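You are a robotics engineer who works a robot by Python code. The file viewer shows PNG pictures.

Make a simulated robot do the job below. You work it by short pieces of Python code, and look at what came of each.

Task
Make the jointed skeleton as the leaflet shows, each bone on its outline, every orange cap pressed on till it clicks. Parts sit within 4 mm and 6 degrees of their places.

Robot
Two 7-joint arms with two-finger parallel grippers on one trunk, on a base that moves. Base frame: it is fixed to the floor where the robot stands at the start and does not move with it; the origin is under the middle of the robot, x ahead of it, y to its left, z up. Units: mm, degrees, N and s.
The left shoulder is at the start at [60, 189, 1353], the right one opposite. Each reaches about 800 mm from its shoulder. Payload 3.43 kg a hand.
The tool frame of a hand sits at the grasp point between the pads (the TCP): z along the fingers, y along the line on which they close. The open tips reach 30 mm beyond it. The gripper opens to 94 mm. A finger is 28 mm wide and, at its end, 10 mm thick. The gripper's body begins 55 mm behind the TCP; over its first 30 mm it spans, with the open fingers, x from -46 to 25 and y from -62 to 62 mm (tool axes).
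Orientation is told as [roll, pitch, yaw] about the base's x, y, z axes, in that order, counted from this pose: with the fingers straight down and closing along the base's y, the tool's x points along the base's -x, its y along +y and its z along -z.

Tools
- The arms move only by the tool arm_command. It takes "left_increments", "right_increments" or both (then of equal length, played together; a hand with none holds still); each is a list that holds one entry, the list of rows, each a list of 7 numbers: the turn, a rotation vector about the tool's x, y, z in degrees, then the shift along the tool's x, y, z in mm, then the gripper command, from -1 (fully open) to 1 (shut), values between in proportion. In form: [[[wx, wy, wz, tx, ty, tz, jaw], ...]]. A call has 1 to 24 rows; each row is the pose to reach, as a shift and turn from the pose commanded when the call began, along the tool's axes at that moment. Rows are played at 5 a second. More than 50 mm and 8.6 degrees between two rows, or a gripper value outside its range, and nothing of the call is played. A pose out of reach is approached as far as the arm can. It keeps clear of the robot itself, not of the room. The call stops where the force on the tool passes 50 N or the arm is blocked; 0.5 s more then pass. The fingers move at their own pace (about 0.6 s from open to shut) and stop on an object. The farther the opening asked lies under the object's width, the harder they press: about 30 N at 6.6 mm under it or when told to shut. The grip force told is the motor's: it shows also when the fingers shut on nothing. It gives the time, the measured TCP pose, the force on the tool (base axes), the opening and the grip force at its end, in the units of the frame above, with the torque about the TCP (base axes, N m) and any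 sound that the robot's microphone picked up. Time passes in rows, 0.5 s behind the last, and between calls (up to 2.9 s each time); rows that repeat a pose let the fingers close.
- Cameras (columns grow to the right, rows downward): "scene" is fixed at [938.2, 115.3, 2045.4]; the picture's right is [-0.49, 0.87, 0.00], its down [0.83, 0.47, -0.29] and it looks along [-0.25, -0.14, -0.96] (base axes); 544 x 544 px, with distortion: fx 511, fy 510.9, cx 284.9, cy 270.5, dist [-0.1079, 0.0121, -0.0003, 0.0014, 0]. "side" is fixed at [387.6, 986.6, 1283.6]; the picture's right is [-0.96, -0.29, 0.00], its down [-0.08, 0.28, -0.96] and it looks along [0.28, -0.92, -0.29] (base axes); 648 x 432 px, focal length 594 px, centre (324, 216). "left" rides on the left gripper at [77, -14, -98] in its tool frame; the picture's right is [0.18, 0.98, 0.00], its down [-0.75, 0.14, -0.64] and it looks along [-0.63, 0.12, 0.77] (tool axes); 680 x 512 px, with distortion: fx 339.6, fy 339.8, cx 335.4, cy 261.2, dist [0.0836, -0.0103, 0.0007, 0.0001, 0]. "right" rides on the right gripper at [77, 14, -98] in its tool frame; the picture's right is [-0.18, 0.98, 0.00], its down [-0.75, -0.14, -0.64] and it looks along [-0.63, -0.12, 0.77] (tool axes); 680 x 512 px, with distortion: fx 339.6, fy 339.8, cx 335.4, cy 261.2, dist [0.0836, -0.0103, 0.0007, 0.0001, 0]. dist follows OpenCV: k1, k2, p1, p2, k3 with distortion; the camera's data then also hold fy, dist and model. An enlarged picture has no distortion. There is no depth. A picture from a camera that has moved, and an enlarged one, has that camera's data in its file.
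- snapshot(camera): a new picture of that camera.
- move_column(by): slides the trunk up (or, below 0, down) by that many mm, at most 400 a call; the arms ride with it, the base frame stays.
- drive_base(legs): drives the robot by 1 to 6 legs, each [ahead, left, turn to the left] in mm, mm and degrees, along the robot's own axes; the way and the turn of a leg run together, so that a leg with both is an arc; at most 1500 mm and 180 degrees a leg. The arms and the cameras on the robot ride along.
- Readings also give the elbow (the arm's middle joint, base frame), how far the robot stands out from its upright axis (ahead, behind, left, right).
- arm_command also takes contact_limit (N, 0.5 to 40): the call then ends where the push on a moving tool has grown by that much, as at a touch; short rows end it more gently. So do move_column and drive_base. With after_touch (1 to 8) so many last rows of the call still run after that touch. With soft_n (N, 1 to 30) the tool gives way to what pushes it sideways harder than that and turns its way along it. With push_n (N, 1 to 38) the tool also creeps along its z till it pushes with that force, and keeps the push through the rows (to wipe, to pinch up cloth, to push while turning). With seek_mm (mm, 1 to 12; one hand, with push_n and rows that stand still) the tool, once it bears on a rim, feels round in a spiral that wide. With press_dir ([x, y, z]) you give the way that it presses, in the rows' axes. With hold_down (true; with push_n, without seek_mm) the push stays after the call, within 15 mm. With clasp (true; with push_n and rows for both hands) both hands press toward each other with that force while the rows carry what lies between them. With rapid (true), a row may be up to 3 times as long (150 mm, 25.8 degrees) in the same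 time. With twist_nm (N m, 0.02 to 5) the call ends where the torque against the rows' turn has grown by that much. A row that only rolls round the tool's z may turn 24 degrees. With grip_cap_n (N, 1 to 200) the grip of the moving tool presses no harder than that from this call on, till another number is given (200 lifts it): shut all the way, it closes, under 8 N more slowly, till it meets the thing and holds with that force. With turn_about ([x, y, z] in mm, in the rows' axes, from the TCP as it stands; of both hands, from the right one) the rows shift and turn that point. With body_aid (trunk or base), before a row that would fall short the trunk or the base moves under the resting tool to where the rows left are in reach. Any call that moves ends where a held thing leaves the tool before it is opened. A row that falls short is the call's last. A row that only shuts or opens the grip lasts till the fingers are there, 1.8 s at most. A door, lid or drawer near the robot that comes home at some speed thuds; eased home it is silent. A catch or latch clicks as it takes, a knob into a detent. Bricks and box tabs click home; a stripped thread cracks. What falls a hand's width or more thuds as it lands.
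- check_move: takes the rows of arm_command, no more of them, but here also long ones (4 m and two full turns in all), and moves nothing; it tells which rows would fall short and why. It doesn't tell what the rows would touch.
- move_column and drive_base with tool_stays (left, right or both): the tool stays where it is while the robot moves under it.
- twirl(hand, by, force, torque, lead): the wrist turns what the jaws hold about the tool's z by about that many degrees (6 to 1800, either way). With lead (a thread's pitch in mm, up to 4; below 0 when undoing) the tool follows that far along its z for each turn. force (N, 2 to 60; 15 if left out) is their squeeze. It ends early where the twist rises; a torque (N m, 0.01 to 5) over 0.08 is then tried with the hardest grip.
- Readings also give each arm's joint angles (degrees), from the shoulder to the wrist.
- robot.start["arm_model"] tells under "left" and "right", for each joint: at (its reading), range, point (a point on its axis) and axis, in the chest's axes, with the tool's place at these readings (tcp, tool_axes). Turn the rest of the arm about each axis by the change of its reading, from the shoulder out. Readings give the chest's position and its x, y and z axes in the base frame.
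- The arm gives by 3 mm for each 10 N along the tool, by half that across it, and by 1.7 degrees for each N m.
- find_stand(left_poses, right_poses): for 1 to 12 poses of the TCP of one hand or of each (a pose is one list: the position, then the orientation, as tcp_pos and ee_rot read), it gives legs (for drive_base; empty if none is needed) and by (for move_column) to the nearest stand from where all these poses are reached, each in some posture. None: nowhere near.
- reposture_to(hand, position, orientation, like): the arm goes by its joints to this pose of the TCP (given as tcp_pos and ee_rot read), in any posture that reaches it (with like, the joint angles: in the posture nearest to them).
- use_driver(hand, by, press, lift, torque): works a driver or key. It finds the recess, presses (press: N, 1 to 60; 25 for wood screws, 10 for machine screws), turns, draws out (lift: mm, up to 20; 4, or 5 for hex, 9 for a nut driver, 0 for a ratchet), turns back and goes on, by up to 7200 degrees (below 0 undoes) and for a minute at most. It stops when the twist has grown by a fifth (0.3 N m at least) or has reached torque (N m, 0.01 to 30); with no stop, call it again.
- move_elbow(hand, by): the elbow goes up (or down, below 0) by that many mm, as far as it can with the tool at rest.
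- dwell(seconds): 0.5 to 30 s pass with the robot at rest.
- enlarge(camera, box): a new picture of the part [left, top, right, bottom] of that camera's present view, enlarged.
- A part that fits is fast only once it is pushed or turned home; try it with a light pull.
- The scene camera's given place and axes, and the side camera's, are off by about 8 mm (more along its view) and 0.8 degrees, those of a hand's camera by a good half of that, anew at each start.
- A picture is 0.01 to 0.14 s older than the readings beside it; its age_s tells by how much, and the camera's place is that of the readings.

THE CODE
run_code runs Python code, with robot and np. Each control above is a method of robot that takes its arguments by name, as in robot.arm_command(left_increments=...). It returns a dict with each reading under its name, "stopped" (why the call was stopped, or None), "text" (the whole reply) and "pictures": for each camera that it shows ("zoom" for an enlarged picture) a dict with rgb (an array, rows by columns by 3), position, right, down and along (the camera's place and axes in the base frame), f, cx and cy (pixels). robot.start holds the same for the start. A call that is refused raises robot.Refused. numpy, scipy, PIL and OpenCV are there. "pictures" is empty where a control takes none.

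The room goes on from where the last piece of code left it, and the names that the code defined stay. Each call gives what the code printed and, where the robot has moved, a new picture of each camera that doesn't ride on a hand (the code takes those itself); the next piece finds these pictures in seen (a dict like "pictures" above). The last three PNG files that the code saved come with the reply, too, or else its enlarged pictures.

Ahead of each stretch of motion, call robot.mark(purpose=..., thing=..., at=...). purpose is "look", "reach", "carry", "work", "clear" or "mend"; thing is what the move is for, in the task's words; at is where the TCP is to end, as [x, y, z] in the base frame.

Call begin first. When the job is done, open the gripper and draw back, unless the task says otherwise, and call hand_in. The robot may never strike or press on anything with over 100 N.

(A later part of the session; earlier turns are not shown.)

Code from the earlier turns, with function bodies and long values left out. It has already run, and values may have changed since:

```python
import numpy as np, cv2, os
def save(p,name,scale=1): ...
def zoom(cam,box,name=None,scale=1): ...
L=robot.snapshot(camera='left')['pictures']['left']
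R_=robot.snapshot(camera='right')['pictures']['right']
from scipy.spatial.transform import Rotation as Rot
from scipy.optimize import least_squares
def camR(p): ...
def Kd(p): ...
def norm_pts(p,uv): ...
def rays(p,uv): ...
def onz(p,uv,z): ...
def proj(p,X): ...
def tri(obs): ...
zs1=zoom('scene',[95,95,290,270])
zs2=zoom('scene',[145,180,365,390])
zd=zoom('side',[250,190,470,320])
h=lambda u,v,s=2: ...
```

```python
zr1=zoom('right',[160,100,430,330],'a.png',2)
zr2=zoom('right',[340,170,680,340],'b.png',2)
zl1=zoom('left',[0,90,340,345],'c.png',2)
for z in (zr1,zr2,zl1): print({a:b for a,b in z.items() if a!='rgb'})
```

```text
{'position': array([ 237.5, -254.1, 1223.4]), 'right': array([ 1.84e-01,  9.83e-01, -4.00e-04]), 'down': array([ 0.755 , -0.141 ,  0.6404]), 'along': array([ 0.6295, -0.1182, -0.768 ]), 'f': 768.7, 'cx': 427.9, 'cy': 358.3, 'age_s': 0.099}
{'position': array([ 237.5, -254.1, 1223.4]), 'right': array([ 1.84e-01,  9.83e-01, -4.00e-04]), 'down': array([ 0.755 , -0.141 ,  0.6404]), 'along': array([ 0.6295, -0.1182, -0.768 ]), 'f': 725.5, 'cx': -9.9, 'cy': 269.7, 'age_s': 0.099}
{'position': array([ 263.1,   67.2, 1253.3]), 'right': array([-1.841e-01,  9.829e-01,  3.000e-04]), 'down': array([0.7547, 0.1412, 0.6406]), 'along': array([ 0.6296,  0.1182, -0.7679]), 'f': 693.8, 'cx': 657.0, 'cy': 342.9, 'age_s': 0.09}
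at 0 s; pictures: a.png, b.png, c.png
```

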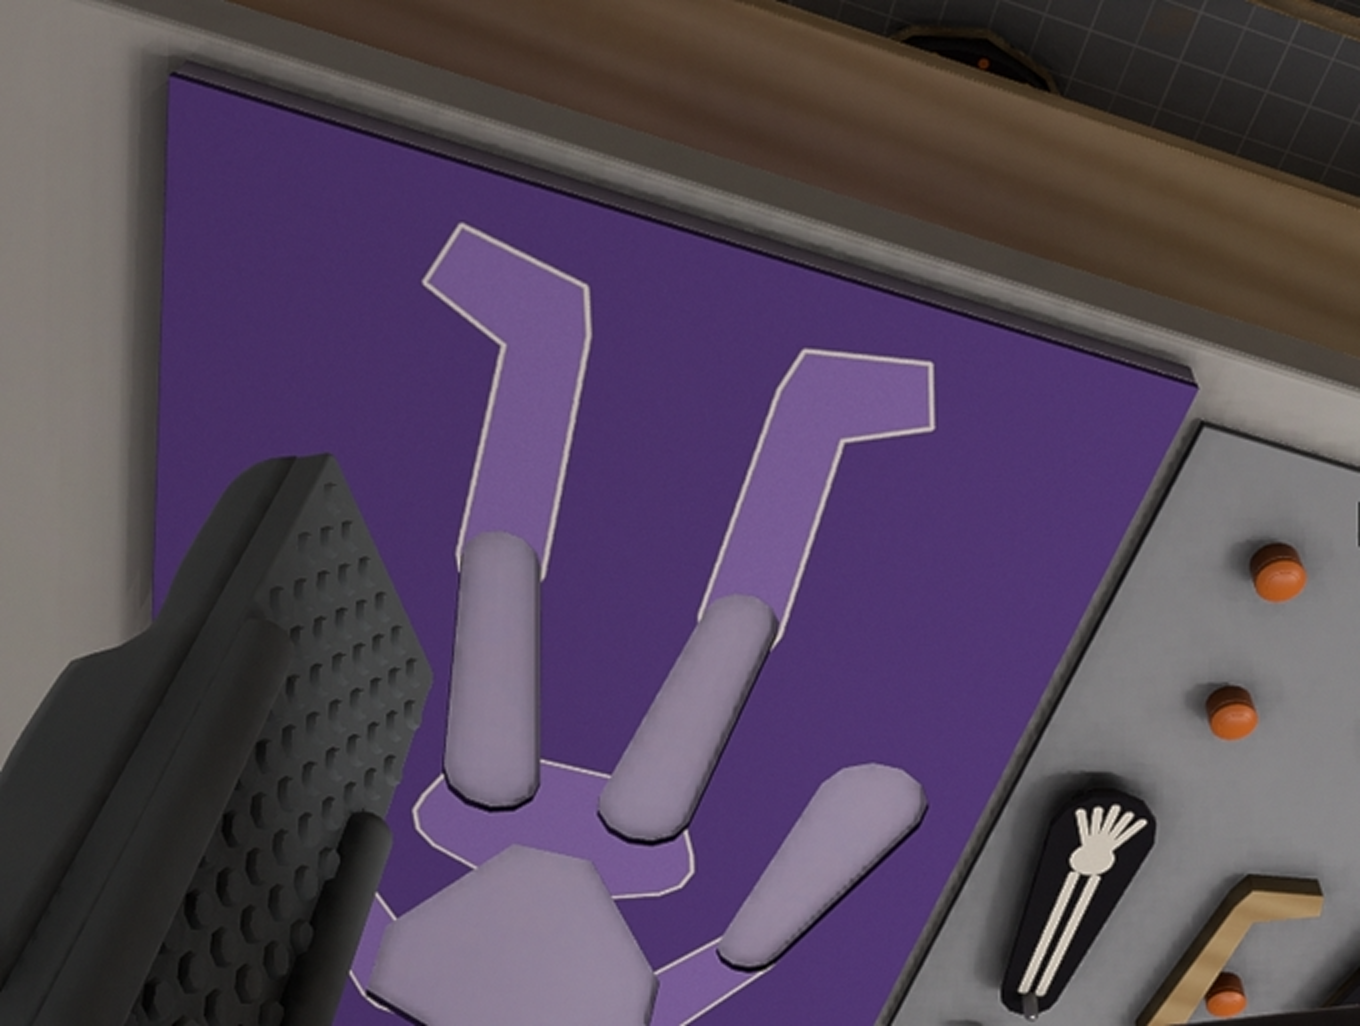

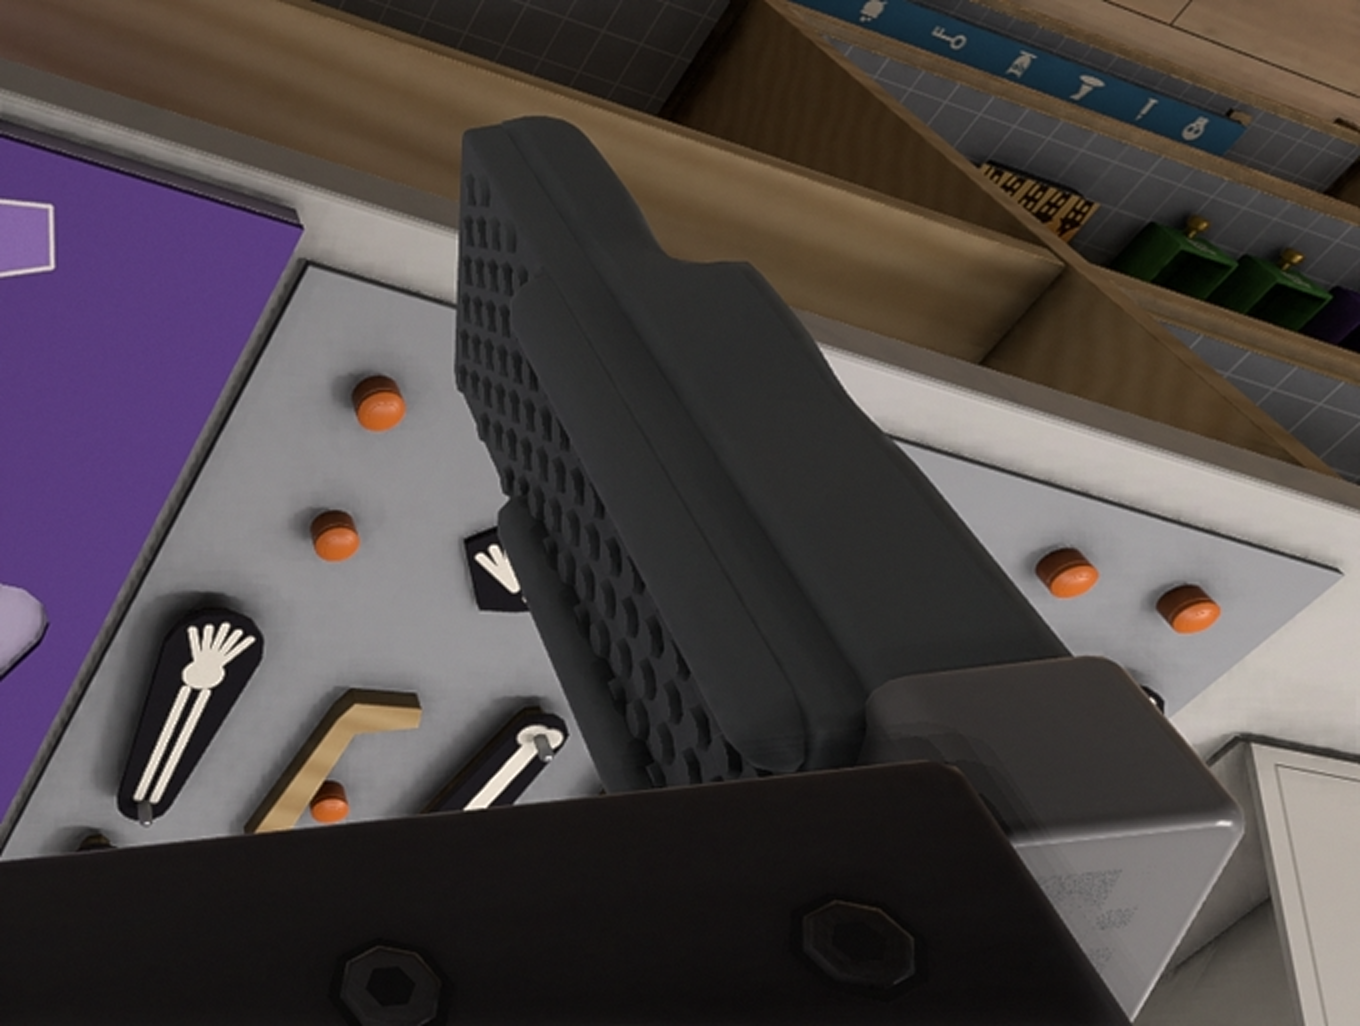

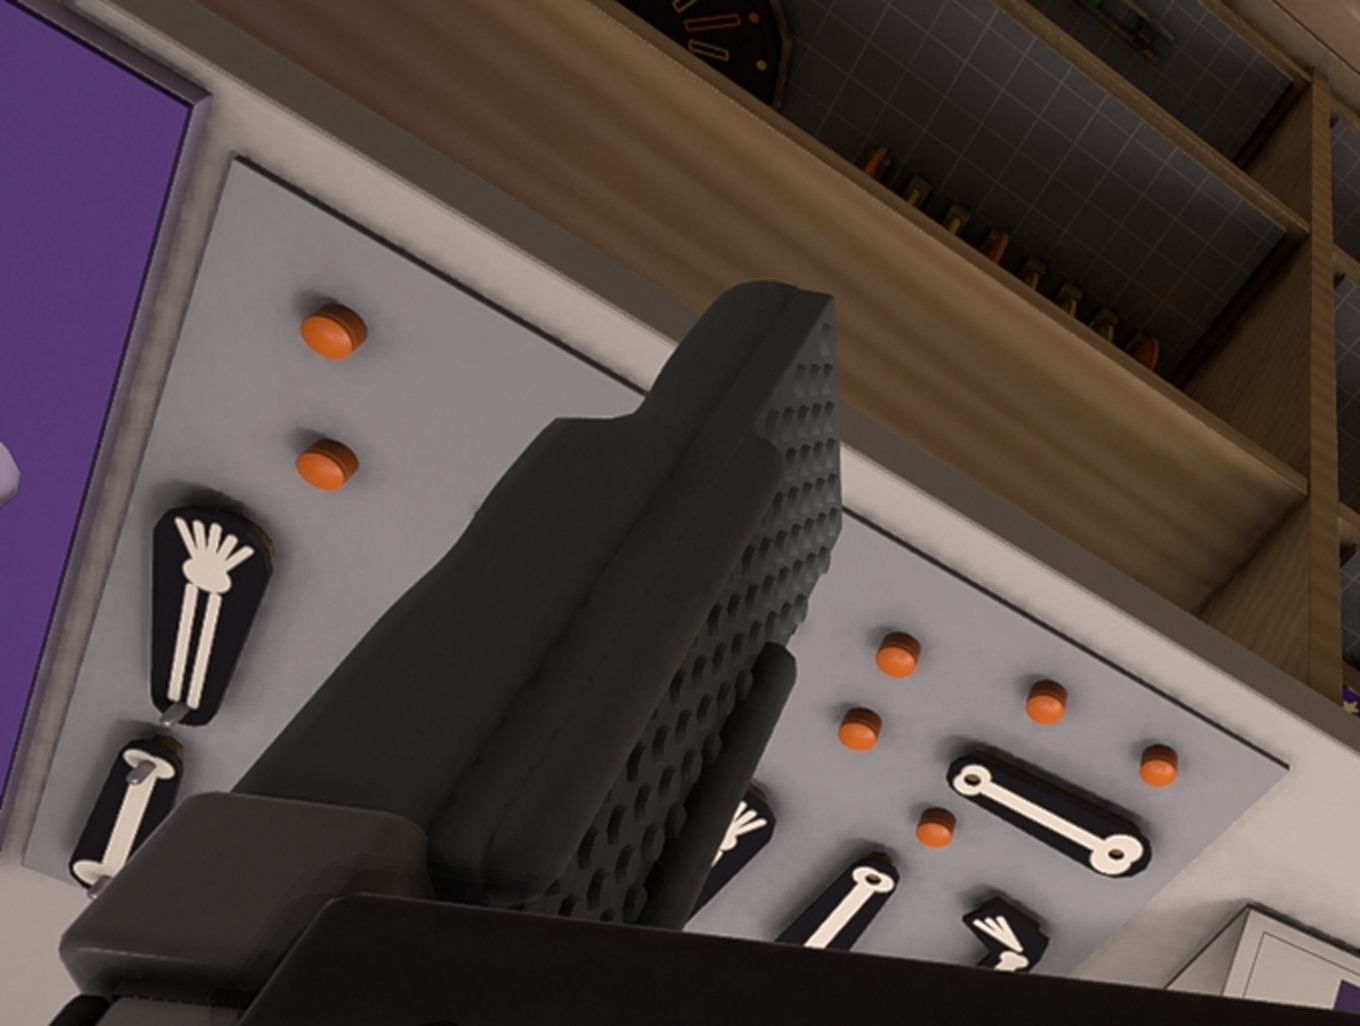

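```python
zg1=zoom('scene',[235,0,330,95],'a.png',2)
zg2=zoom('scene',[385,75,480,170],'b.png',2)
zg3=zoom('side',[470,40,640,170],'c.png',2)
```

```text
at 0 s; pictures: a.png, b.png, c.png
```

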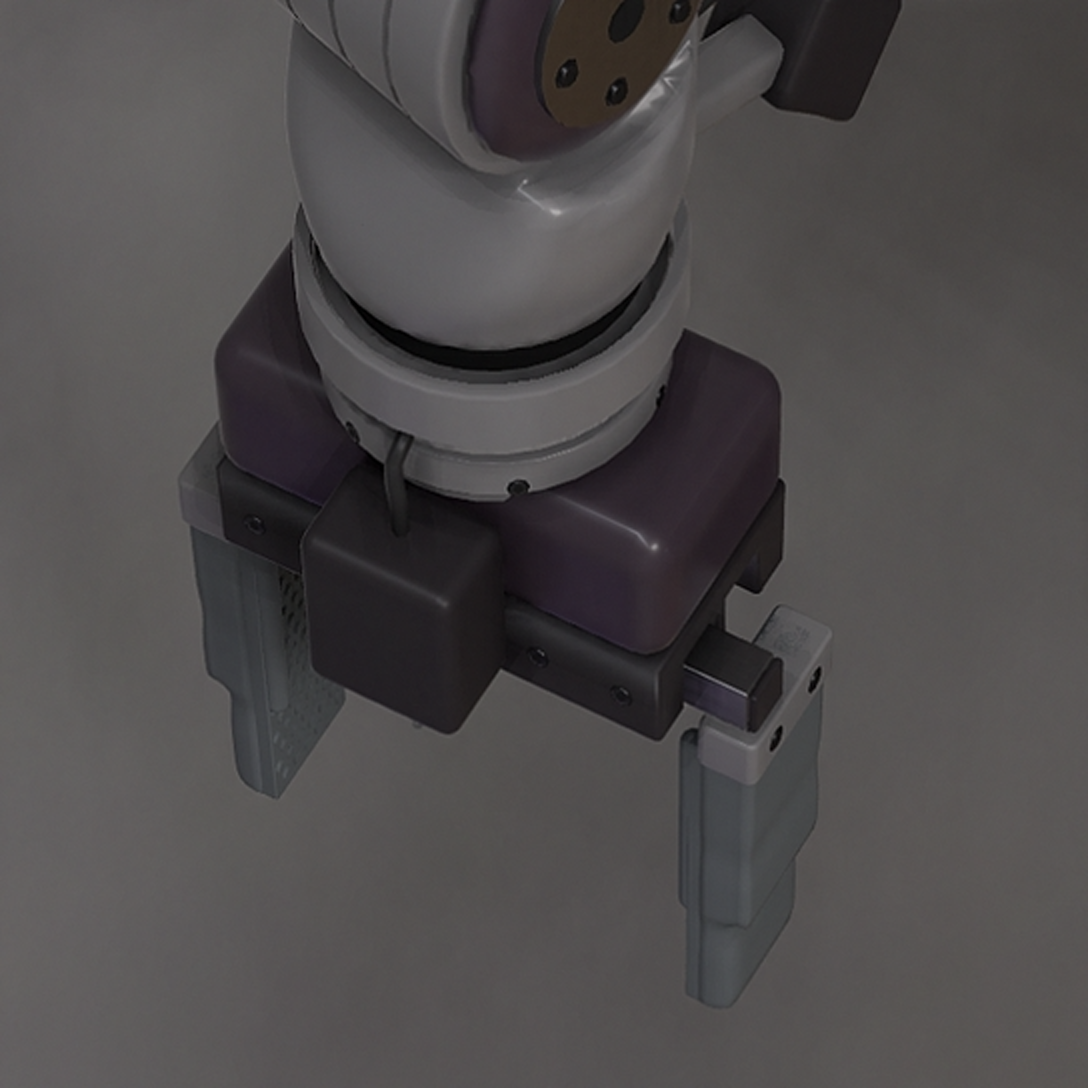

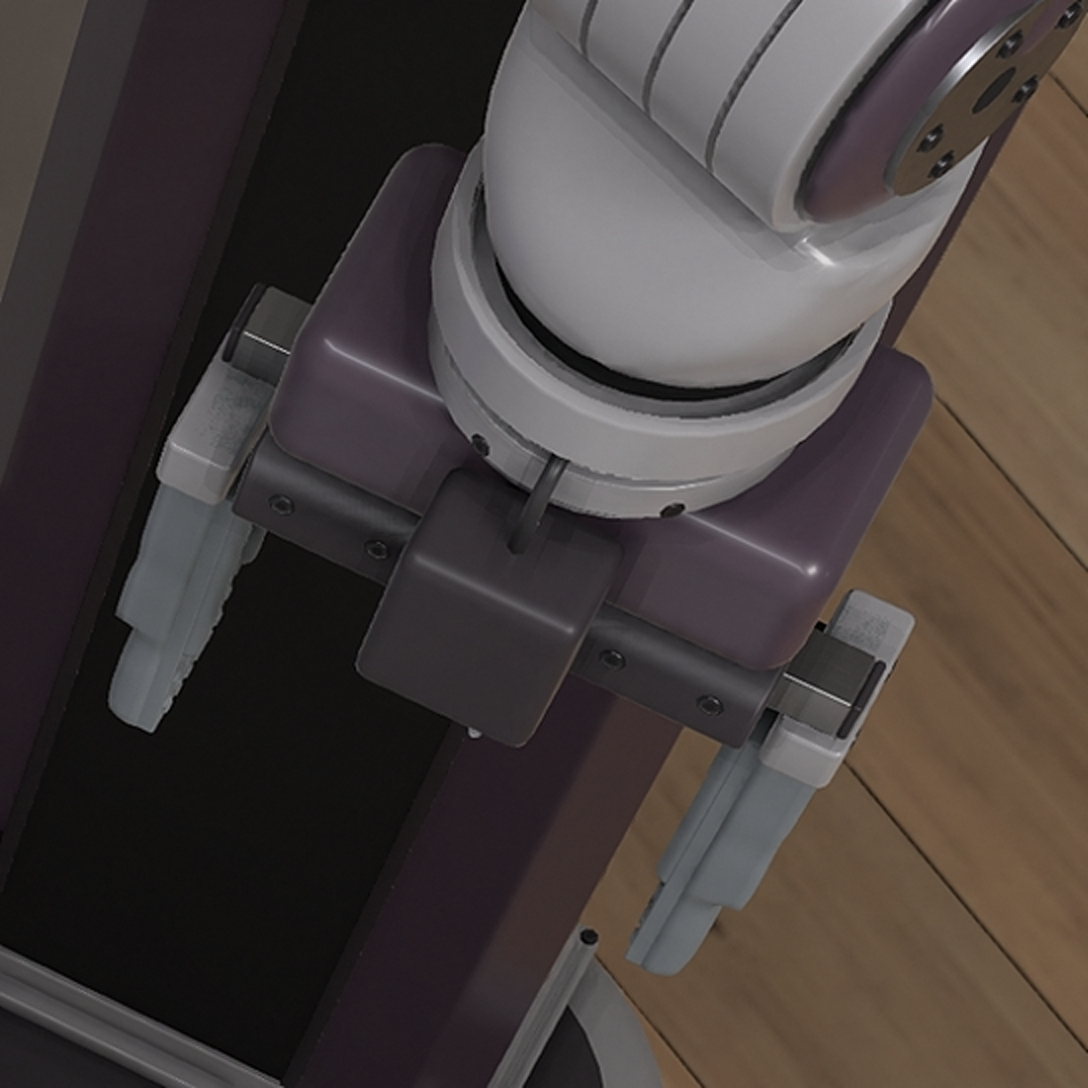

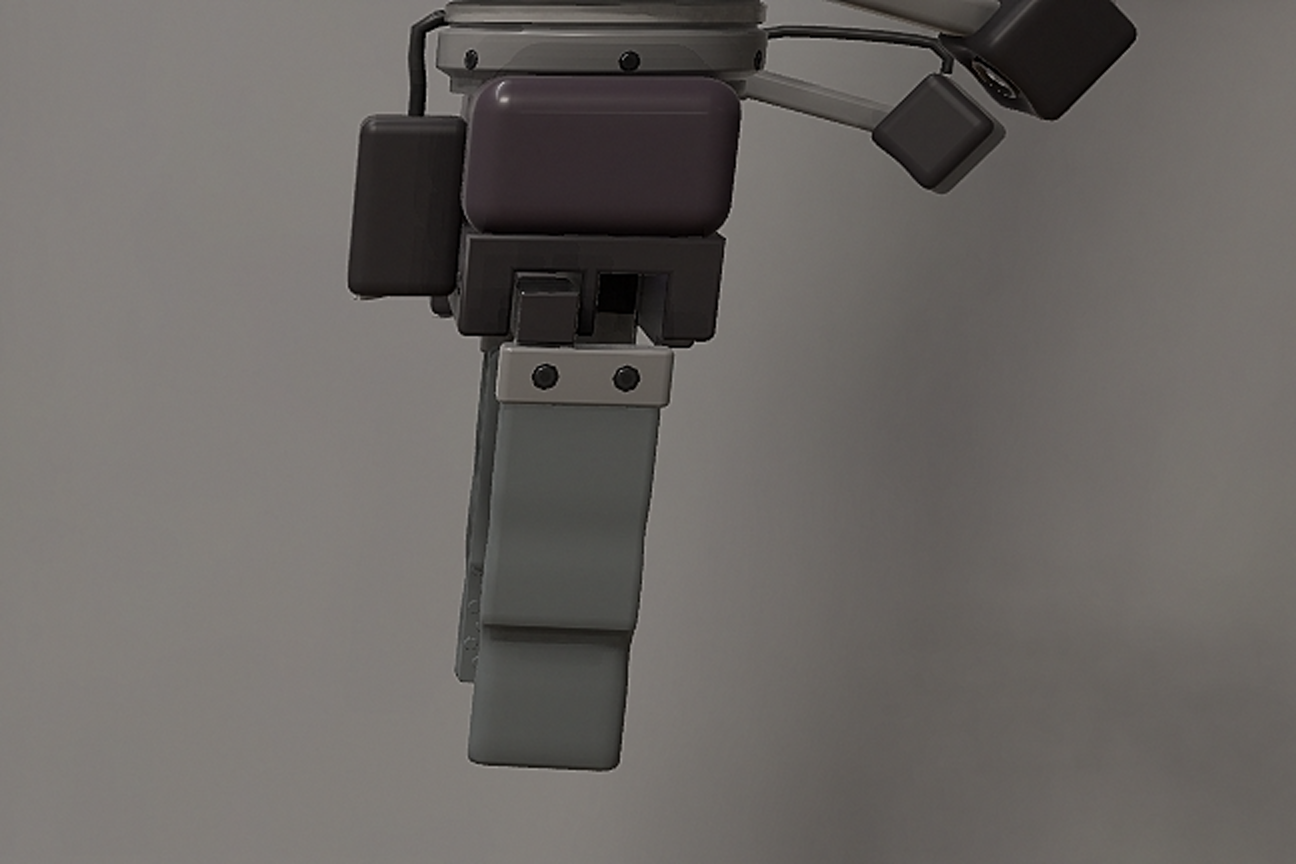

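```python
R0=np.diag([-1.,1,-1])
def toolR(rpy): return Rot.from_euler('xyz',rpy,degrees=True).as_matrix()@R0
def rpy_of(Rm): return Rot.from_matrix(Rm@R0.T).as_euler('xyz',degrees=True)
corr={c:np.zeros(6) for c in ('scene','side','left','right')}
def fix(p,cam,c=None):
    c=corr[cam] if c is None else c
    M=camR(p); q=dict(p)
    q['position']=np.array(p['position'])+c[3:]@M
    M2=Rot.from_rotvec(np.radians(c[:3])).as_matrix()@M
    q['right'],q['down'],q['along']=M2
    return q
S=robot.start
TR=lambda x:np.array(S['right_tcp_pos'])+toolR(S['right_ee_rot'])@np.array(x)
TL=lambda x:np.array(S['left_tcp_pos'])+toolR(S['left_ee_rot'])@np.array(x)
sc,sd,ri,le='scene','side','right','left'
OB={
'B1':('zb',[(sc,zs1,47,516),(sd,zd,830,49)]),
'B2':('zb',[(sc,zs1,297,944),(sd,zd,462,156)]),
'B3':('zb',[(sc,zs1,1035,517),(sd,zd,1273,373),(ri,zr1,1197,386),(le,zl1,191,106),(ri,zr2,302,228)]),
'B4':('zb',[(sc,zs1,762,125),(ri,zr1,171,75)]),
'f1':('zb',[(sc,zs1,769,245),(ri,zr1,425,283)]),
'f2':('zb',[(sc,zs1,808,239),(ri,zr1,461,225)]),
'f3':('zb',[(sc,zs1,829,292),(ri,zr1,587,287)]),
'f4':('zb',[(sc,zs1,773,289),(ri,zr1,503,345)]),
'g1':('zb',[(sc,zs1,889,379),(ri,zr1,804,350)]),
'g2':('zb',[(sc,zs1,934,421),(ri,zr1,932,364)]),
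'g3':('zb',[(sc,zs1,913,449),(ri,zr1,933,429)]),
'g4':('zb',[(sc,zs1,869,428),(ri,zr1,842,441)]),
'M1':('zm',[(sc,zs2,662,37),(sd,zd,1221,395),(ri,zr1,1203,427),(le,zl1,236,160)]),
'M2':('zm',[(sc,zs2,1071,630),(sd,zd,487,724),(ri,zr2,1341,573),(le,zl1,1288,768)]),
'M3':('zm',[(sc,zs2,36,398),(le,zl1,22,862)]),
'u1':('zk',[(sc,zs2,841,533),(sd,zd,540,524),(le,zl1,972,779)]),
'u2':('zk',[(sc,zs2,917,644),(sd,zd,389,584),(le,zl1,1116,854)]),
'u3':('zk',[(sc,zs2,709,607),(sd,zd,378,460),(le,zl1,873,879)]),
'u4':('zk',[(sc,zs2,595,679),(sd,zd,235,411)]),
's1':('zs',[(sc,zs2,765,369),(sd,zd,771,482)]),
'w1':('zk',[(sc,zs2,444,216),(ri,zr1,1092,858),(le,zl1,207,573)]),
}
KN=[(ri,zr1,329,455,TR([14,-47,30])),(ri,zr1,432,675,TR([-14,-47,30])),(ri,zr2,465,131,TR([14,47,30])),(ri,zr2,456,385,TR([-14,47,30])),
(le,zl1,833,295,TL([14,-47,30])),(le,zl1,842,520,TL([-14,-47,30])),
(sc,zg1,276,797,TR([-14,-47,30])),(sc,zg1,688,996,TR([-14,47,30])),(sc,zg2,152,732,TL([-14,-47,30])),(sc,zg2,627,958,TL([-14,47,30])),
(sd,zg3,470,765,TR([-14,55,30])),(sd,zg3,620,769,TR([14,55,30])),(sd,zg3,457,681,TR([-14,-47,30]))]
names=list(OB); zn=['zb','zm','zk','zs']; cams=[sc,sd,le,ri]
def unpack(x):
    c={k:x[6*i:6*i+6] for i,k in enumerate(cams)}; zz=dict(zip(zn,x[24:28])); P={n:np.r_[x[28+2*i:30+2*i],zz[OB[n][0]]] for i,n in enumerate(names)}
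    return c,zz,P
def res(x,verbose=False):
    c,zz,P=unpack(x); r=[]
    for n in names:
        for cam,p,u,v in OB[n][1]:
            e=(proj(fix(p,cam,c[cam]),P[n])[0]-h(u,v))/0.6; r+=list(e)
            if verbose: print(n,cam,np.round(e*.6,1))
    for cam,p,u,v,X in KN:
        q=fix(p,cam,c[cam]); d=np.linalg.norm(X-q['position'])
        e=(proj(q,X)[0]-h(u,v))*d/p['f']; r+=list(e/1.0)
        if verbose: print('K',cam,np.round(e,1))
    for k in cams:
        s=(0.8,8) if k in(sc,sd) else (0.45,4)
        r+=list(c[k][:3]/s[0])+list(c[k][3:]/s[1])
    return np.array(r)
x0=np.r_[np.zeros(24),880,870,880,873,np.concatenate([onz(OB[n][1][0][1],h(*OB[n][1][0][2:]),875)[0,:2] for n in names])]
sol=least_squares(res,x0); c,zz,P=unpack(sol.x); res(sol.x,True)
np.set_printoptions(precision=2,suppress=True,linewidth=160)
print(c,zz); print(P)
cov=np.linalg.inv(sol.jac.T@sol.jac); print(np.sqrt(np.diag(cov))[:32])
corr.update({k:v.copy() for k,v in c.items()})
```

```text
B1 scene [-0.1 -0.2]
B1 side [-0.1  0.7]
B2 scene [0.1 0.8]
B2 side [ 0.7 -1. ]
B3 scene [ 0.1 -3.6]
B3 side [-3.9  4.6]
B3 right [ 0.8 -0.2]
B3 left [-2.2  0.3]
B3 right [ 0.9 -0.5]
B4 scene [1.4 2.2]
B4 right [-1.   0.1]
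f1 scene [1. 1.]
f1 right [-0.7  0.1]
f2 scene [0.  0.6]
f2 right [-0.2 -0.1]
f3 scene [0.4 0.5]
f3 right [-0.3  0. ]
f4 scene [ 0.6 -0.3]
f4 right [-0.1  0.3]
g1 scene [-0.1 -0.9]
g1 right [0.3 0.3]
g2 scene [ 0.1 -0.5]
g2 right [0.1 0.2]
g3 scene [-1.  -0.7]
g3 right [ 0.6 -0.1]
g4 scene [-0.3 -1.5]
g4 right [0.6 0.5]
M1 scene [-1.  -2.3]
M1 side [-2.6  2.1]
M1 right [ 1.6 -0.6]
M1 left [-1.4 -0.3]
M2 scene [ 2.9 -1.2]
M2 side [ 0.5 -0.4]
M2 right [-0.8  0.2]
M2 left [-0.5  2.4]
M3 scene [-2.5 -1.6]
M3 left [ 2.4 -1.6]
u1 scene [ 0.6 -0.2]
u1 side [-0.1  0.7]
u1 left [-0.8  0.4]
u2 scene [0.8 1. ]
u2 side [ 0.6 -0. ]
u2 left [-0.8  0.4]
u3 scene [-0.1  1.1]
u3 side [ 0.7 -0.1]
u3 left [-0.1 -0.1]
u4 scene [-0.3  3.4]
u4 side [ 2.5 -0.6]
s1 scene [ 0.3 -1.7]
s1 side [-1.1  0.4]
w1 scene [-0.7 -2.3]
w1 right [-0.5  0.4]
w1 left [1.5 0.3]
K right [ 2.1 -0.6]
K right [ 1.9 -1.1]
K right [-5.3  0.1]
K right [-5.2 -2. ]
K left [ 5.8 -2.9]
K left [ 5.6 -3.9]
K scene [-0.5  6.8]
K scene [-2.9  4.5]
K scene [-0.3  3.6]
K scene [-3.3  1.8]
K side [  8.  -10.8]
K side [ -7.3 -10.1]
K side [ 9.2 -3.5]
{'scene': array([ -1.14,  -0.42,  -0.28, -24.88,  30.45,   9.04]), 'side': array([  0.85,  -0.84,   0.52, -11.29, -32.36, -12.55]), 'left': array([  0.72,  -0.1 ,   0.07,   2.73,   3.26, -13.4 ]), 'right': array([ 0.9 , -0.45, -0.17,  0.39, -0.16, -6.92])} {'zb': np.float64(887.5642552271545), 'zm': np.float64(880.1736500895995), 'zk': np.float64(890.6160334659579), 'zs': np.float64(883.8739527984268)}
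{'B1': array([ 656.39, -596.05,  887.56]), 'B2': array([ 775.25, -378.07,  887.56]), 'B3': array([ 431.79, -200.83,  887.56]), 'B4': array([ 315.84, -415.56,  887.56]), 'f1': array([ 370.94, -379.08,  887.56]), 'f2': array([ 359.  , -365.64,  887.56]), 'f3': array([ 378.91, -341.84,  887.56]), 'f4': array([ 389.69, -366.13,  887.56]), 'g1': array([ 404.49, -294.66,  887.56]), 'g2': array([ 413.88, -264.75,  887.56]), 'g3': array([ 431.69, -266.93,  887.56]), 'g4': array([ 431.14, -290.2 ,  887.56]), 'M1': array([ 448.11, -198.2 ,  880.17]), 'M2': array([625.93, 128.24, 880.17]), 'M3': array([ 769.56, -369.51,  880.17]), 'u1': array([641.69,   9.85, 890.62]), 'u2': array([673.22,  67.15, 890.62]), 'u3': array([705.49, -27.31, 890.62]), 'u4': array([763.75, -56.07, 890.62]), 's1': array([582.81, -63.43, 883.87]), 'w1': array([ 591.63, -241.1 ,  890.62])}
[0.16 0.2  0.12 4.4  3.35 2.7  0.07 0.13 0.08 2.91 1.52 2.88 0.12 0.11 0.1  0.7  0.81 0.9  0.15 0.12 0.12 0.6  0.75 0.89 0.71 0.77 0.8  0.87 1.22 1.59 1.19
 1.43]
at 0 s; pictures: none, as the robot has not moved
```

```python
KN=[(ri,zr1,329,455,TR,(1,-1)),(ri,zr1,432,675,TR,(-1,-1)),(ri,zr2,465,131,TR,(1,1)),(ri,zr2,456,385,TR,(-1,1)),
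(le,zl1,833,295,TL,(1,-1)),(le,zl1,842,520,TL,(-1,-1)),
(sc,zg1,276,797,TR,(-1,-1)),(sc,zg1,688,996,TR,(-1,1)),(sc,zg2,152,732,TL,(-1,-1)),(sc,zg2,627,958,TL,(-1,1)),
(sd,zg3,470,765,TL,(-1,1.1)),(sd,zg3,620,769,TL,(1,1.1)),(sd,zg3,457,681,TL,(-1,-1))]
def res(x,verbose=False):
    c,zz,P=unpack(x); r=[]; w=x[-3:]
    for n in names:
        for cam,p,u,v in OB[n][1]:
            e=(proj(fix(p,cam,c[cam]),P[n])[0]-h(u,v))/0.6; r+=list(e)
            if verbose: print(n,cam,np.round(e*.6,1),end='; ')
    for cam,p,u,v,T,s in KN:
        X=T([w[0]*s[0],w[1]*s[1],w[2]])
        q=fix(p,cam,c[cam]); d=np.linalg.norm(X-q['position'])
        e=(proj(q,X)[0]-h(u,v))*d/p['f']; r+=list(e/0.7)
        if verbose: print('K',cam,np.round(e,1))
    for k in cams:
        s=(0.8,8) if k in(sc,sd) else (0.45,4)
        r+=list(c[k][:3]/s[0])+list(c[k][3:]/s[1])
    r+=list((w-[14,47,30])/[1,2,1])
    return np.array(r)
sol=least_squares(res,np.r_[x0,14,47,30]); c,zz,P=unpack(sol.x); res(sol.x,True)
print(c,zz,sol.x[-3:]); print(P)
cov=np.linalg.inv(sol.jac.T@sol.jac); print(np.sqrt(np.diag(cov))[:32])
corr.update({k:v.copy() for k,v in c.items()})
```

```text
B1 scene [-0.1  0.1]; B1 side [0.1 0.4]; B2 scene [ 0.1 -0.3]; B2 side [-0.3 -0.2]; B3 scene [ 0.7 -1.1]; B3 side [-0.2  0.2]; B3 right [0.1 0.4]; B3 left [-0.4  0.3]; B3 right [0.2 0. ]; B4 scene [ 0.3 -0.6]; B4 right [0.  0.2]; f1 scene [0.2 0.4]; f1 right [-0.2 -0. ]; f2 scene [-0.5 -0.2]; f2 right [ 0.2 -0.1]; f3 scene [0.2 0.5]; f3 right [-0.2 -0.1]; f4 scene [-0.1 -0.3]; f4 right [0.1 0.1]; g1 scene [0.1 0. ]; g1 right [-0.1  0.1]; g2 scene [0.6 0.9]; g2 right [-0.5 -0.1]; g3 scene [-0.6  0.8]; g3 right [ 0.  -0.6]; g4 scene [-0.2 -0.2]; g4 right [0.1 0. ]; M1 scene [-0.9  0.4]; M1 side [ 0.2 -0.6]; M1 right [ 0.  -0.1]; M1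 left [ 0.5 -0.3]; M2 scene [ 0.2 -1.1]; M2 side [-0.2  0.5]; M2 right [-0.1  0.1]; M2 left [-0.   0.7]; M3 scene [0. 0.]; M3 left [-0.  0.]; u1 scene [ 0.3 -0. ]; u1 side [-0.3 -0.3]; u1 left [-0.1 -0.3]; u2 scene [-0.1  0.2]; u2 side [-0.  -0.3]; u2 left [ 0.2 -0.3]; u3 scene [0.1 0.2]; u3 side [-0.1  0.1]; u3 left [-0.2 -0.4]; u4 scene [-0.4  1.3]; u4 side [0.9 0.3]; s1 scene [ 0.  -0.3]; s1 side [-0.2  0.1]; w1 scene [ 0.1 -0.7]; w1 right [0.1 0.1]; w1 left [0.  0.4]; K right [0.1 0.1]
K right [0.2 0.8]
K right [-0.1  0. ]
K right [ 0.1 -0.6]
K left [ 0.1 -0.8]
K left [0.  0.7]
K scene [ 0.1 -0. ]
K scene [ 0.1 -0.5]
K scene [-0.3  0.2]
K scene [-0.3  0.4]
K side [ 0.5 -0.3]
K side [-0.7  0.4]
K side [ 0.5 -0. ]
{'scene': array([ 0.13,  0.69, -0.07, -3.63,  9.22,  4.83]), 'side': array([ 0.07, -0.47, -0.13, -2.77,  1.82, 11.4 ]), 'left': array([-0.03, -0.03,  0.12,  2.03, -0.75,  0.72]), 'right': array([-0.32,  0.2 ,  0.29,  0.95,  1.37, -0.34])} {'zb': np.float64(868.9904650202586), 'zm': np.float64(860.5048778730534), 'zk': np.float64(872.3710389212334), 'zs': np.float64(864.2718612864944)} [13.99 48.39 29.81]
{'B1': array([ 662.11, -608.88,  868.99]), 'B2': array([ 779.86, -387.1 ,  868.99]), 'B3': array([ 434.66, -203.82,  868.99]), 'B4': array([ 316.34, -425.86,  868.99]), 'f1': array([ 372.93, -387.47,  868.99]), 'f2': array([ 360.68, -373.64,  868.99]), 'f3': array([ 380.98, -348.9 ,  868.99]), 'f4': array([ 392.04, -373.94,  868.99]), 'g1': array([ 406.85, -300.17,  868.99]), 'g2': array([ 416.24, -269.42,  868.99]), 'g3': array([ 434.25, -271.65,  868.99]), 'g4': array([ 433.82, -295.55,  868.99]), 'M1': array([ 451.4 , -201.63,  860.5 ]), 'M2': array([626.47, 127.39, 860.5 ]), 'M3': array([ 775.11, -375.  ,  860.5 ]), 'u1': array([642.34,   9.24, 872.37]),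 'u2': array([673.09,  66.83, 872.37]), 'u3': array([705.96, -28.33, 872.37]), 'u4': array([764.44, -58.15, 872.37]), 's1': array([584.53, -65.19, 864.27]), 'w1': array([ 594.71, -244.67,  872.37])}
[0.15 0.18 0.09 3.9  3.11 2.33 0.05 0.09 0.09 1.85 1.33 2.25 0.1  0.1  0.09 0.57 0.85 1.07 0.14 0.11 0.11 0.47 0.83 1.1  1.16 1.17 1.18 1.24 1.16 1.39 1.1
 1.19]
at 0 s; pictures: none, as the robot has not moved
```

```python
TH=-28.0
eu=np.array([np.cos(np.radians(TH)),np.sin(np.radians(TH)),0]); ev=np.array([-eu[1],eu[0],0]); ez=np.array([0,0,1.])
def W(u,v,z): return u*eu+v*ev+z*ez
def UV(X): X=np.asarray(X,float); return np.stack([X@eu,X@ev,X[...,2]],-1)
for k in P: print(k,UV(P[k]))
# ortho picture: up = +u, left = +v
def ortho(pics,z,u0,u1,v0,v1,s=3,ret_mask=False):
    H=int(round((u1-u0)*s)); Wd=int(round((v1-v0)*s))
    uu=u1-(np.arange(H)+.5)/s; vv=v1-(np.arange(Wd)+.5)/s
    U,V=np.meshgrid(uu,vv,indexing='ij'); X=U[...,None]*eu+V[...,None]*ev+z*ez
    out=np.zeros((H,Wd,3),np.float32); ws=np.zeros((H,Wd),np.float32)
    for p in pics:
        q=proj(p,X.reshape(-1,3)).reshape(H,Wd,2).astype(np.float32); hh,ww=p['rgb'].shape[:2]
        wgt=np.clip(np.minimum(np.minimum(q[...,0],ww-1-q[...,0]),np.minimum(q[...,1],hh-1-q[...,1])),0,40)**2
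        wgt*=((X-p['position'])@np.array(p['along'])>0)
        im=cv2.remap(np.asarray(p['rgb']).astype(np.float32),q[...,0],q[...,1],cv2.INTER_CUBIC)
        out+=im*wgt[...,None]; ws+=wgt
    out=np.clip(out/np.maximum(ws,1e-6)[...,None],0,255).astype(np.uint8)
    return (out,ws>0) if ret_mask else out
def grid(im,u0,u1,v0,v1,s,step=20,lines=False):
    im=im.copy()
    for u in np.arange(np.ceil(u0/step)*step,u1,step):
        y=int(round((u1-u)*s-.5)); cv2.line(im,(0,y),(im.shape[1] if lines else 8,y),(0,255,0),1); cv2.putText(im,str(int(u)),(9,y+4),0,.4,(0,255,0),1)
    for v in np.arange(np.ceil(v0/step)*step,v1,step):
        x=int(round((v1-v)*s-.5)); cv2.line(im,(x,0),(x,im.shape[0] if lines else 8),(0,255,0),1); cv2.putText(im,str(int(v)),(x-12,20),0,.4,(0,255,0),1)
    return im
def tiles(u0,u1,v0,v1,z=868):
    p0=fix(robot.start['pictures']['scene'],'scene'); out=[]
    nu=int(np.ceil((u1-u0)/135)); nv=int(np.ceil((v1-v0)/135))
    for i in range(nu):
        for j in range(nv):
            c=proj(p0,W(u0+(i+.5)*(u1-u0)/nu,v0+(j+.5)*(v1-v0)/nv,z))[0]
            out.append(zoom('scene',[float(c[0]-45),float(c[1]-45),float(c[0]+45),float(c[1]+45)]))
    return out
T_board0=tiles(470,880,-235,30); T_mat0=tiles(480,875,25,415)
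ob=ortho([fix(p,'scene') for p in T_board0],869,470,880,-235,35,3); save(grid(ob,470,880,-235,35,3),'a.png')
om=ortho([fix(p,'scene') for p in T_mat0],872.4,480,875,25,415,3); save(grid(om,480,875,25,415,3),'b.png')
```

```text
B1 [ 870.46 -226.77  868.99]
B2 [870.31  24.34 868.99]
B3 [479.47  24.1  868.99]
B4 [ 479.24 -227.5   868.99]
f1 [ 511.19 -167.04  868.99]
f2 [ 493.88 -160.58  868.99]
f3 [ 500.19 -129.2   868.99]
f4 [ 521.71 -146.12  868.99]
g1 [500.15 -74.03 868.99]
g2 [494.   -42.47 868.99]
g3 [510.96 -35.99 868.99]
g4 [521.79 -57.29 868.99]
M1 [493.23  33.89 860.5 ]
M2 [493.34 406.59 860.5 ]
M3 [860.44  32.79 860.5 ]
u1 [562.82 309.72 872.37]
u2 [562.93 375.   872.37]
u3 [636.63 306.41 872.37]
u4 [702.26 307.54 872.37]
s1 [546.71 216.87 864.27]
w1 [639.96  63.16 872.37]
at 0 s; pictures: a.png, b.png
```

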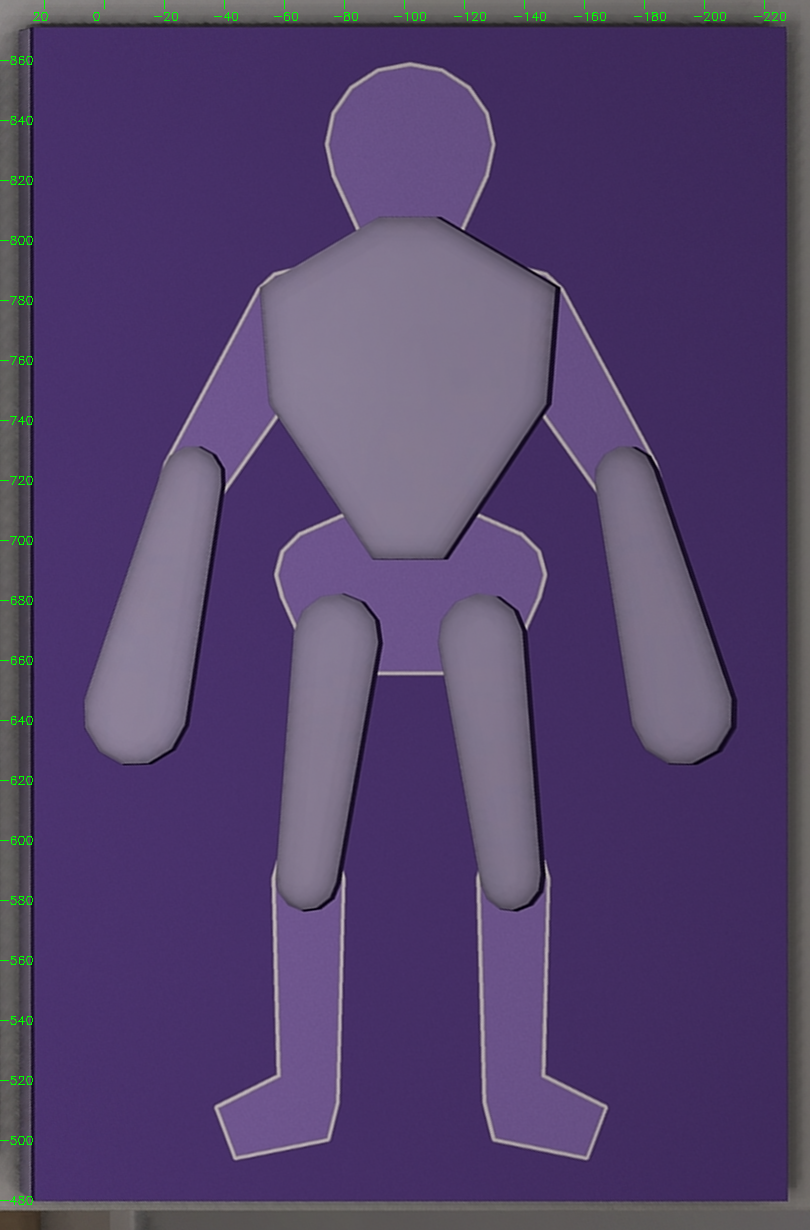

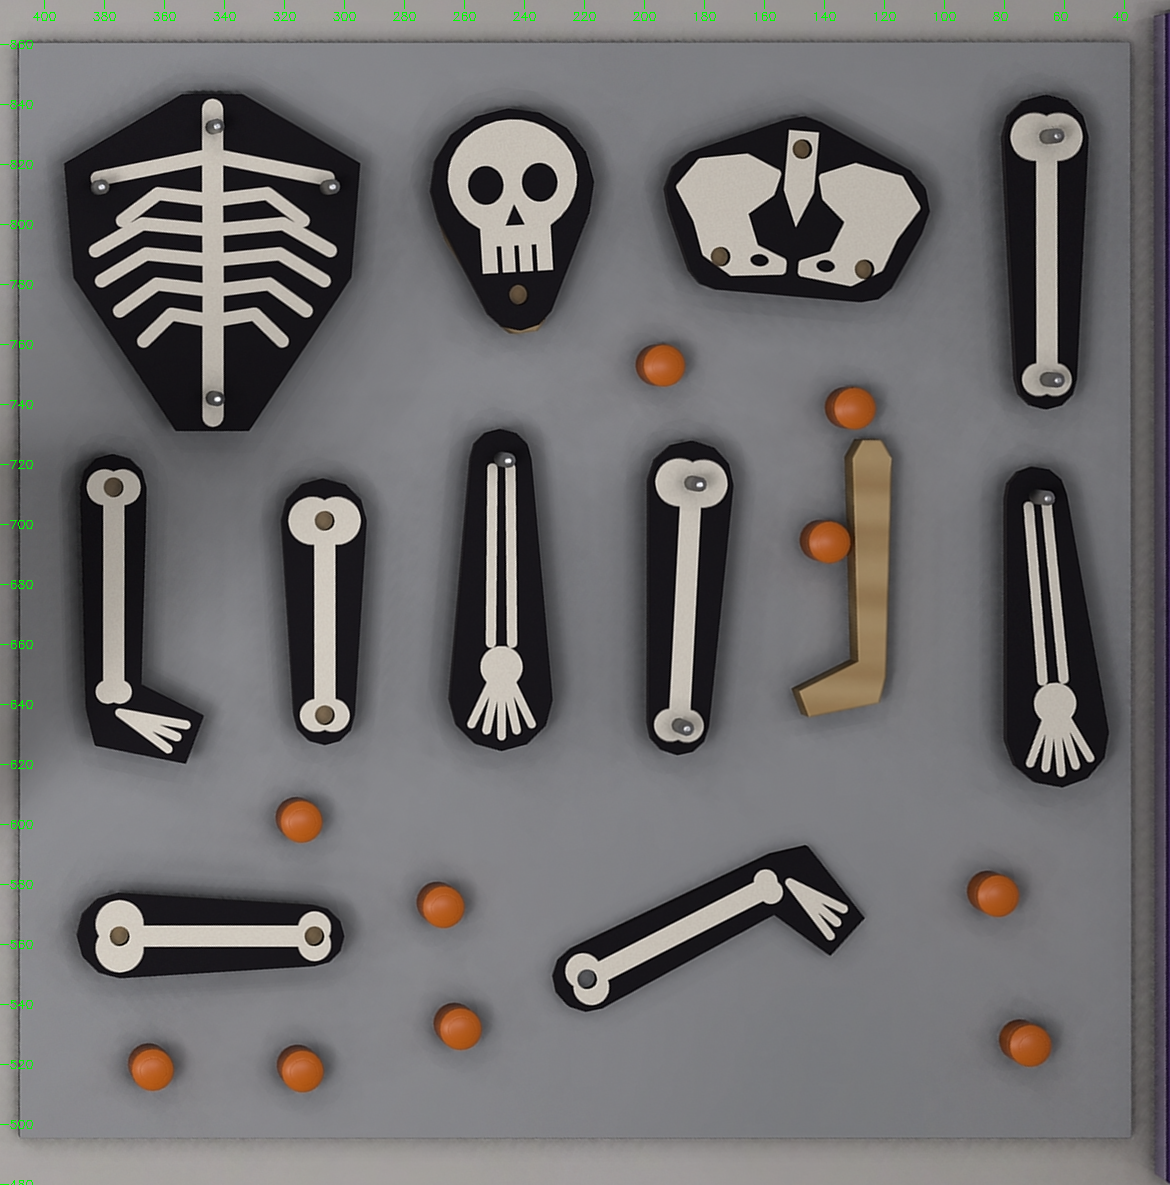

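```python
zb_=zoom('scene',[300,115,460,275],'a.png',2)
zlf=zoom('scene',[270,320,494,544],'b.png',2)
ps=fix(robot.start['pictures']['scene'],sc); pd=fix(robot.start['pictures']['side'],sd)
print('shelf corners',UV(onz(ps,[(206,67),(15,173),(512,540),(205,542)],858)))
print('leaflet top corner', [UV(tri([(ps,(294,356)),(pd,(220,132))])[0])], 'bottom', UV(tri([(ps,(346,333)),(pd,(286,296))])[0]))
def pose(u,v,z,yaw): return list(W(u,v,z))+[0,0,TH+yaw]
for ps_ in ([pose(812,344,905,0),pose(832,-102,900,0),pose(520,364,892,0),pose(540,-135,900,0),pose(790,66,905,0),pose(670,-185,900,0)],
            [pose(832,-102,900,0),pose(540,-135,900,0),pose(790,66,905,0),pose(670,-185,900,0)],
            [pose(832,-102,900,0)]):
    try:
        r=robot.find_stand(right_poses=[[float(a) for a in q] for q in ps_]); print(r['text'])
    except Exception as e: print(e)
```

```text
shelf corners [[ 471.47 -381.2   858.  ]
 [1067.68 -378.62  858.  ]
 [ 517.05 1022.61  858.  ]
 [1075.73  662.9   858.  ]]
leaflet top corner [array([ 715.16,  452.51, 1122.62])] bottom [565.75 445.39 864.92]
legs: [[150.0, -150.0, 0.0], [0.0, 0.0, 60.0]]
by: -200.0
legs: [[150.0, -150.0, 0.0], [0.0, 0.0, 60.0]]
by: -100.0
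legs: [[150.0, -150.0, 0.0], [0.0, 0.0, 60.0]]
by: -100.0
at 0 s; pictures: scene, side, a.png, b.png
```

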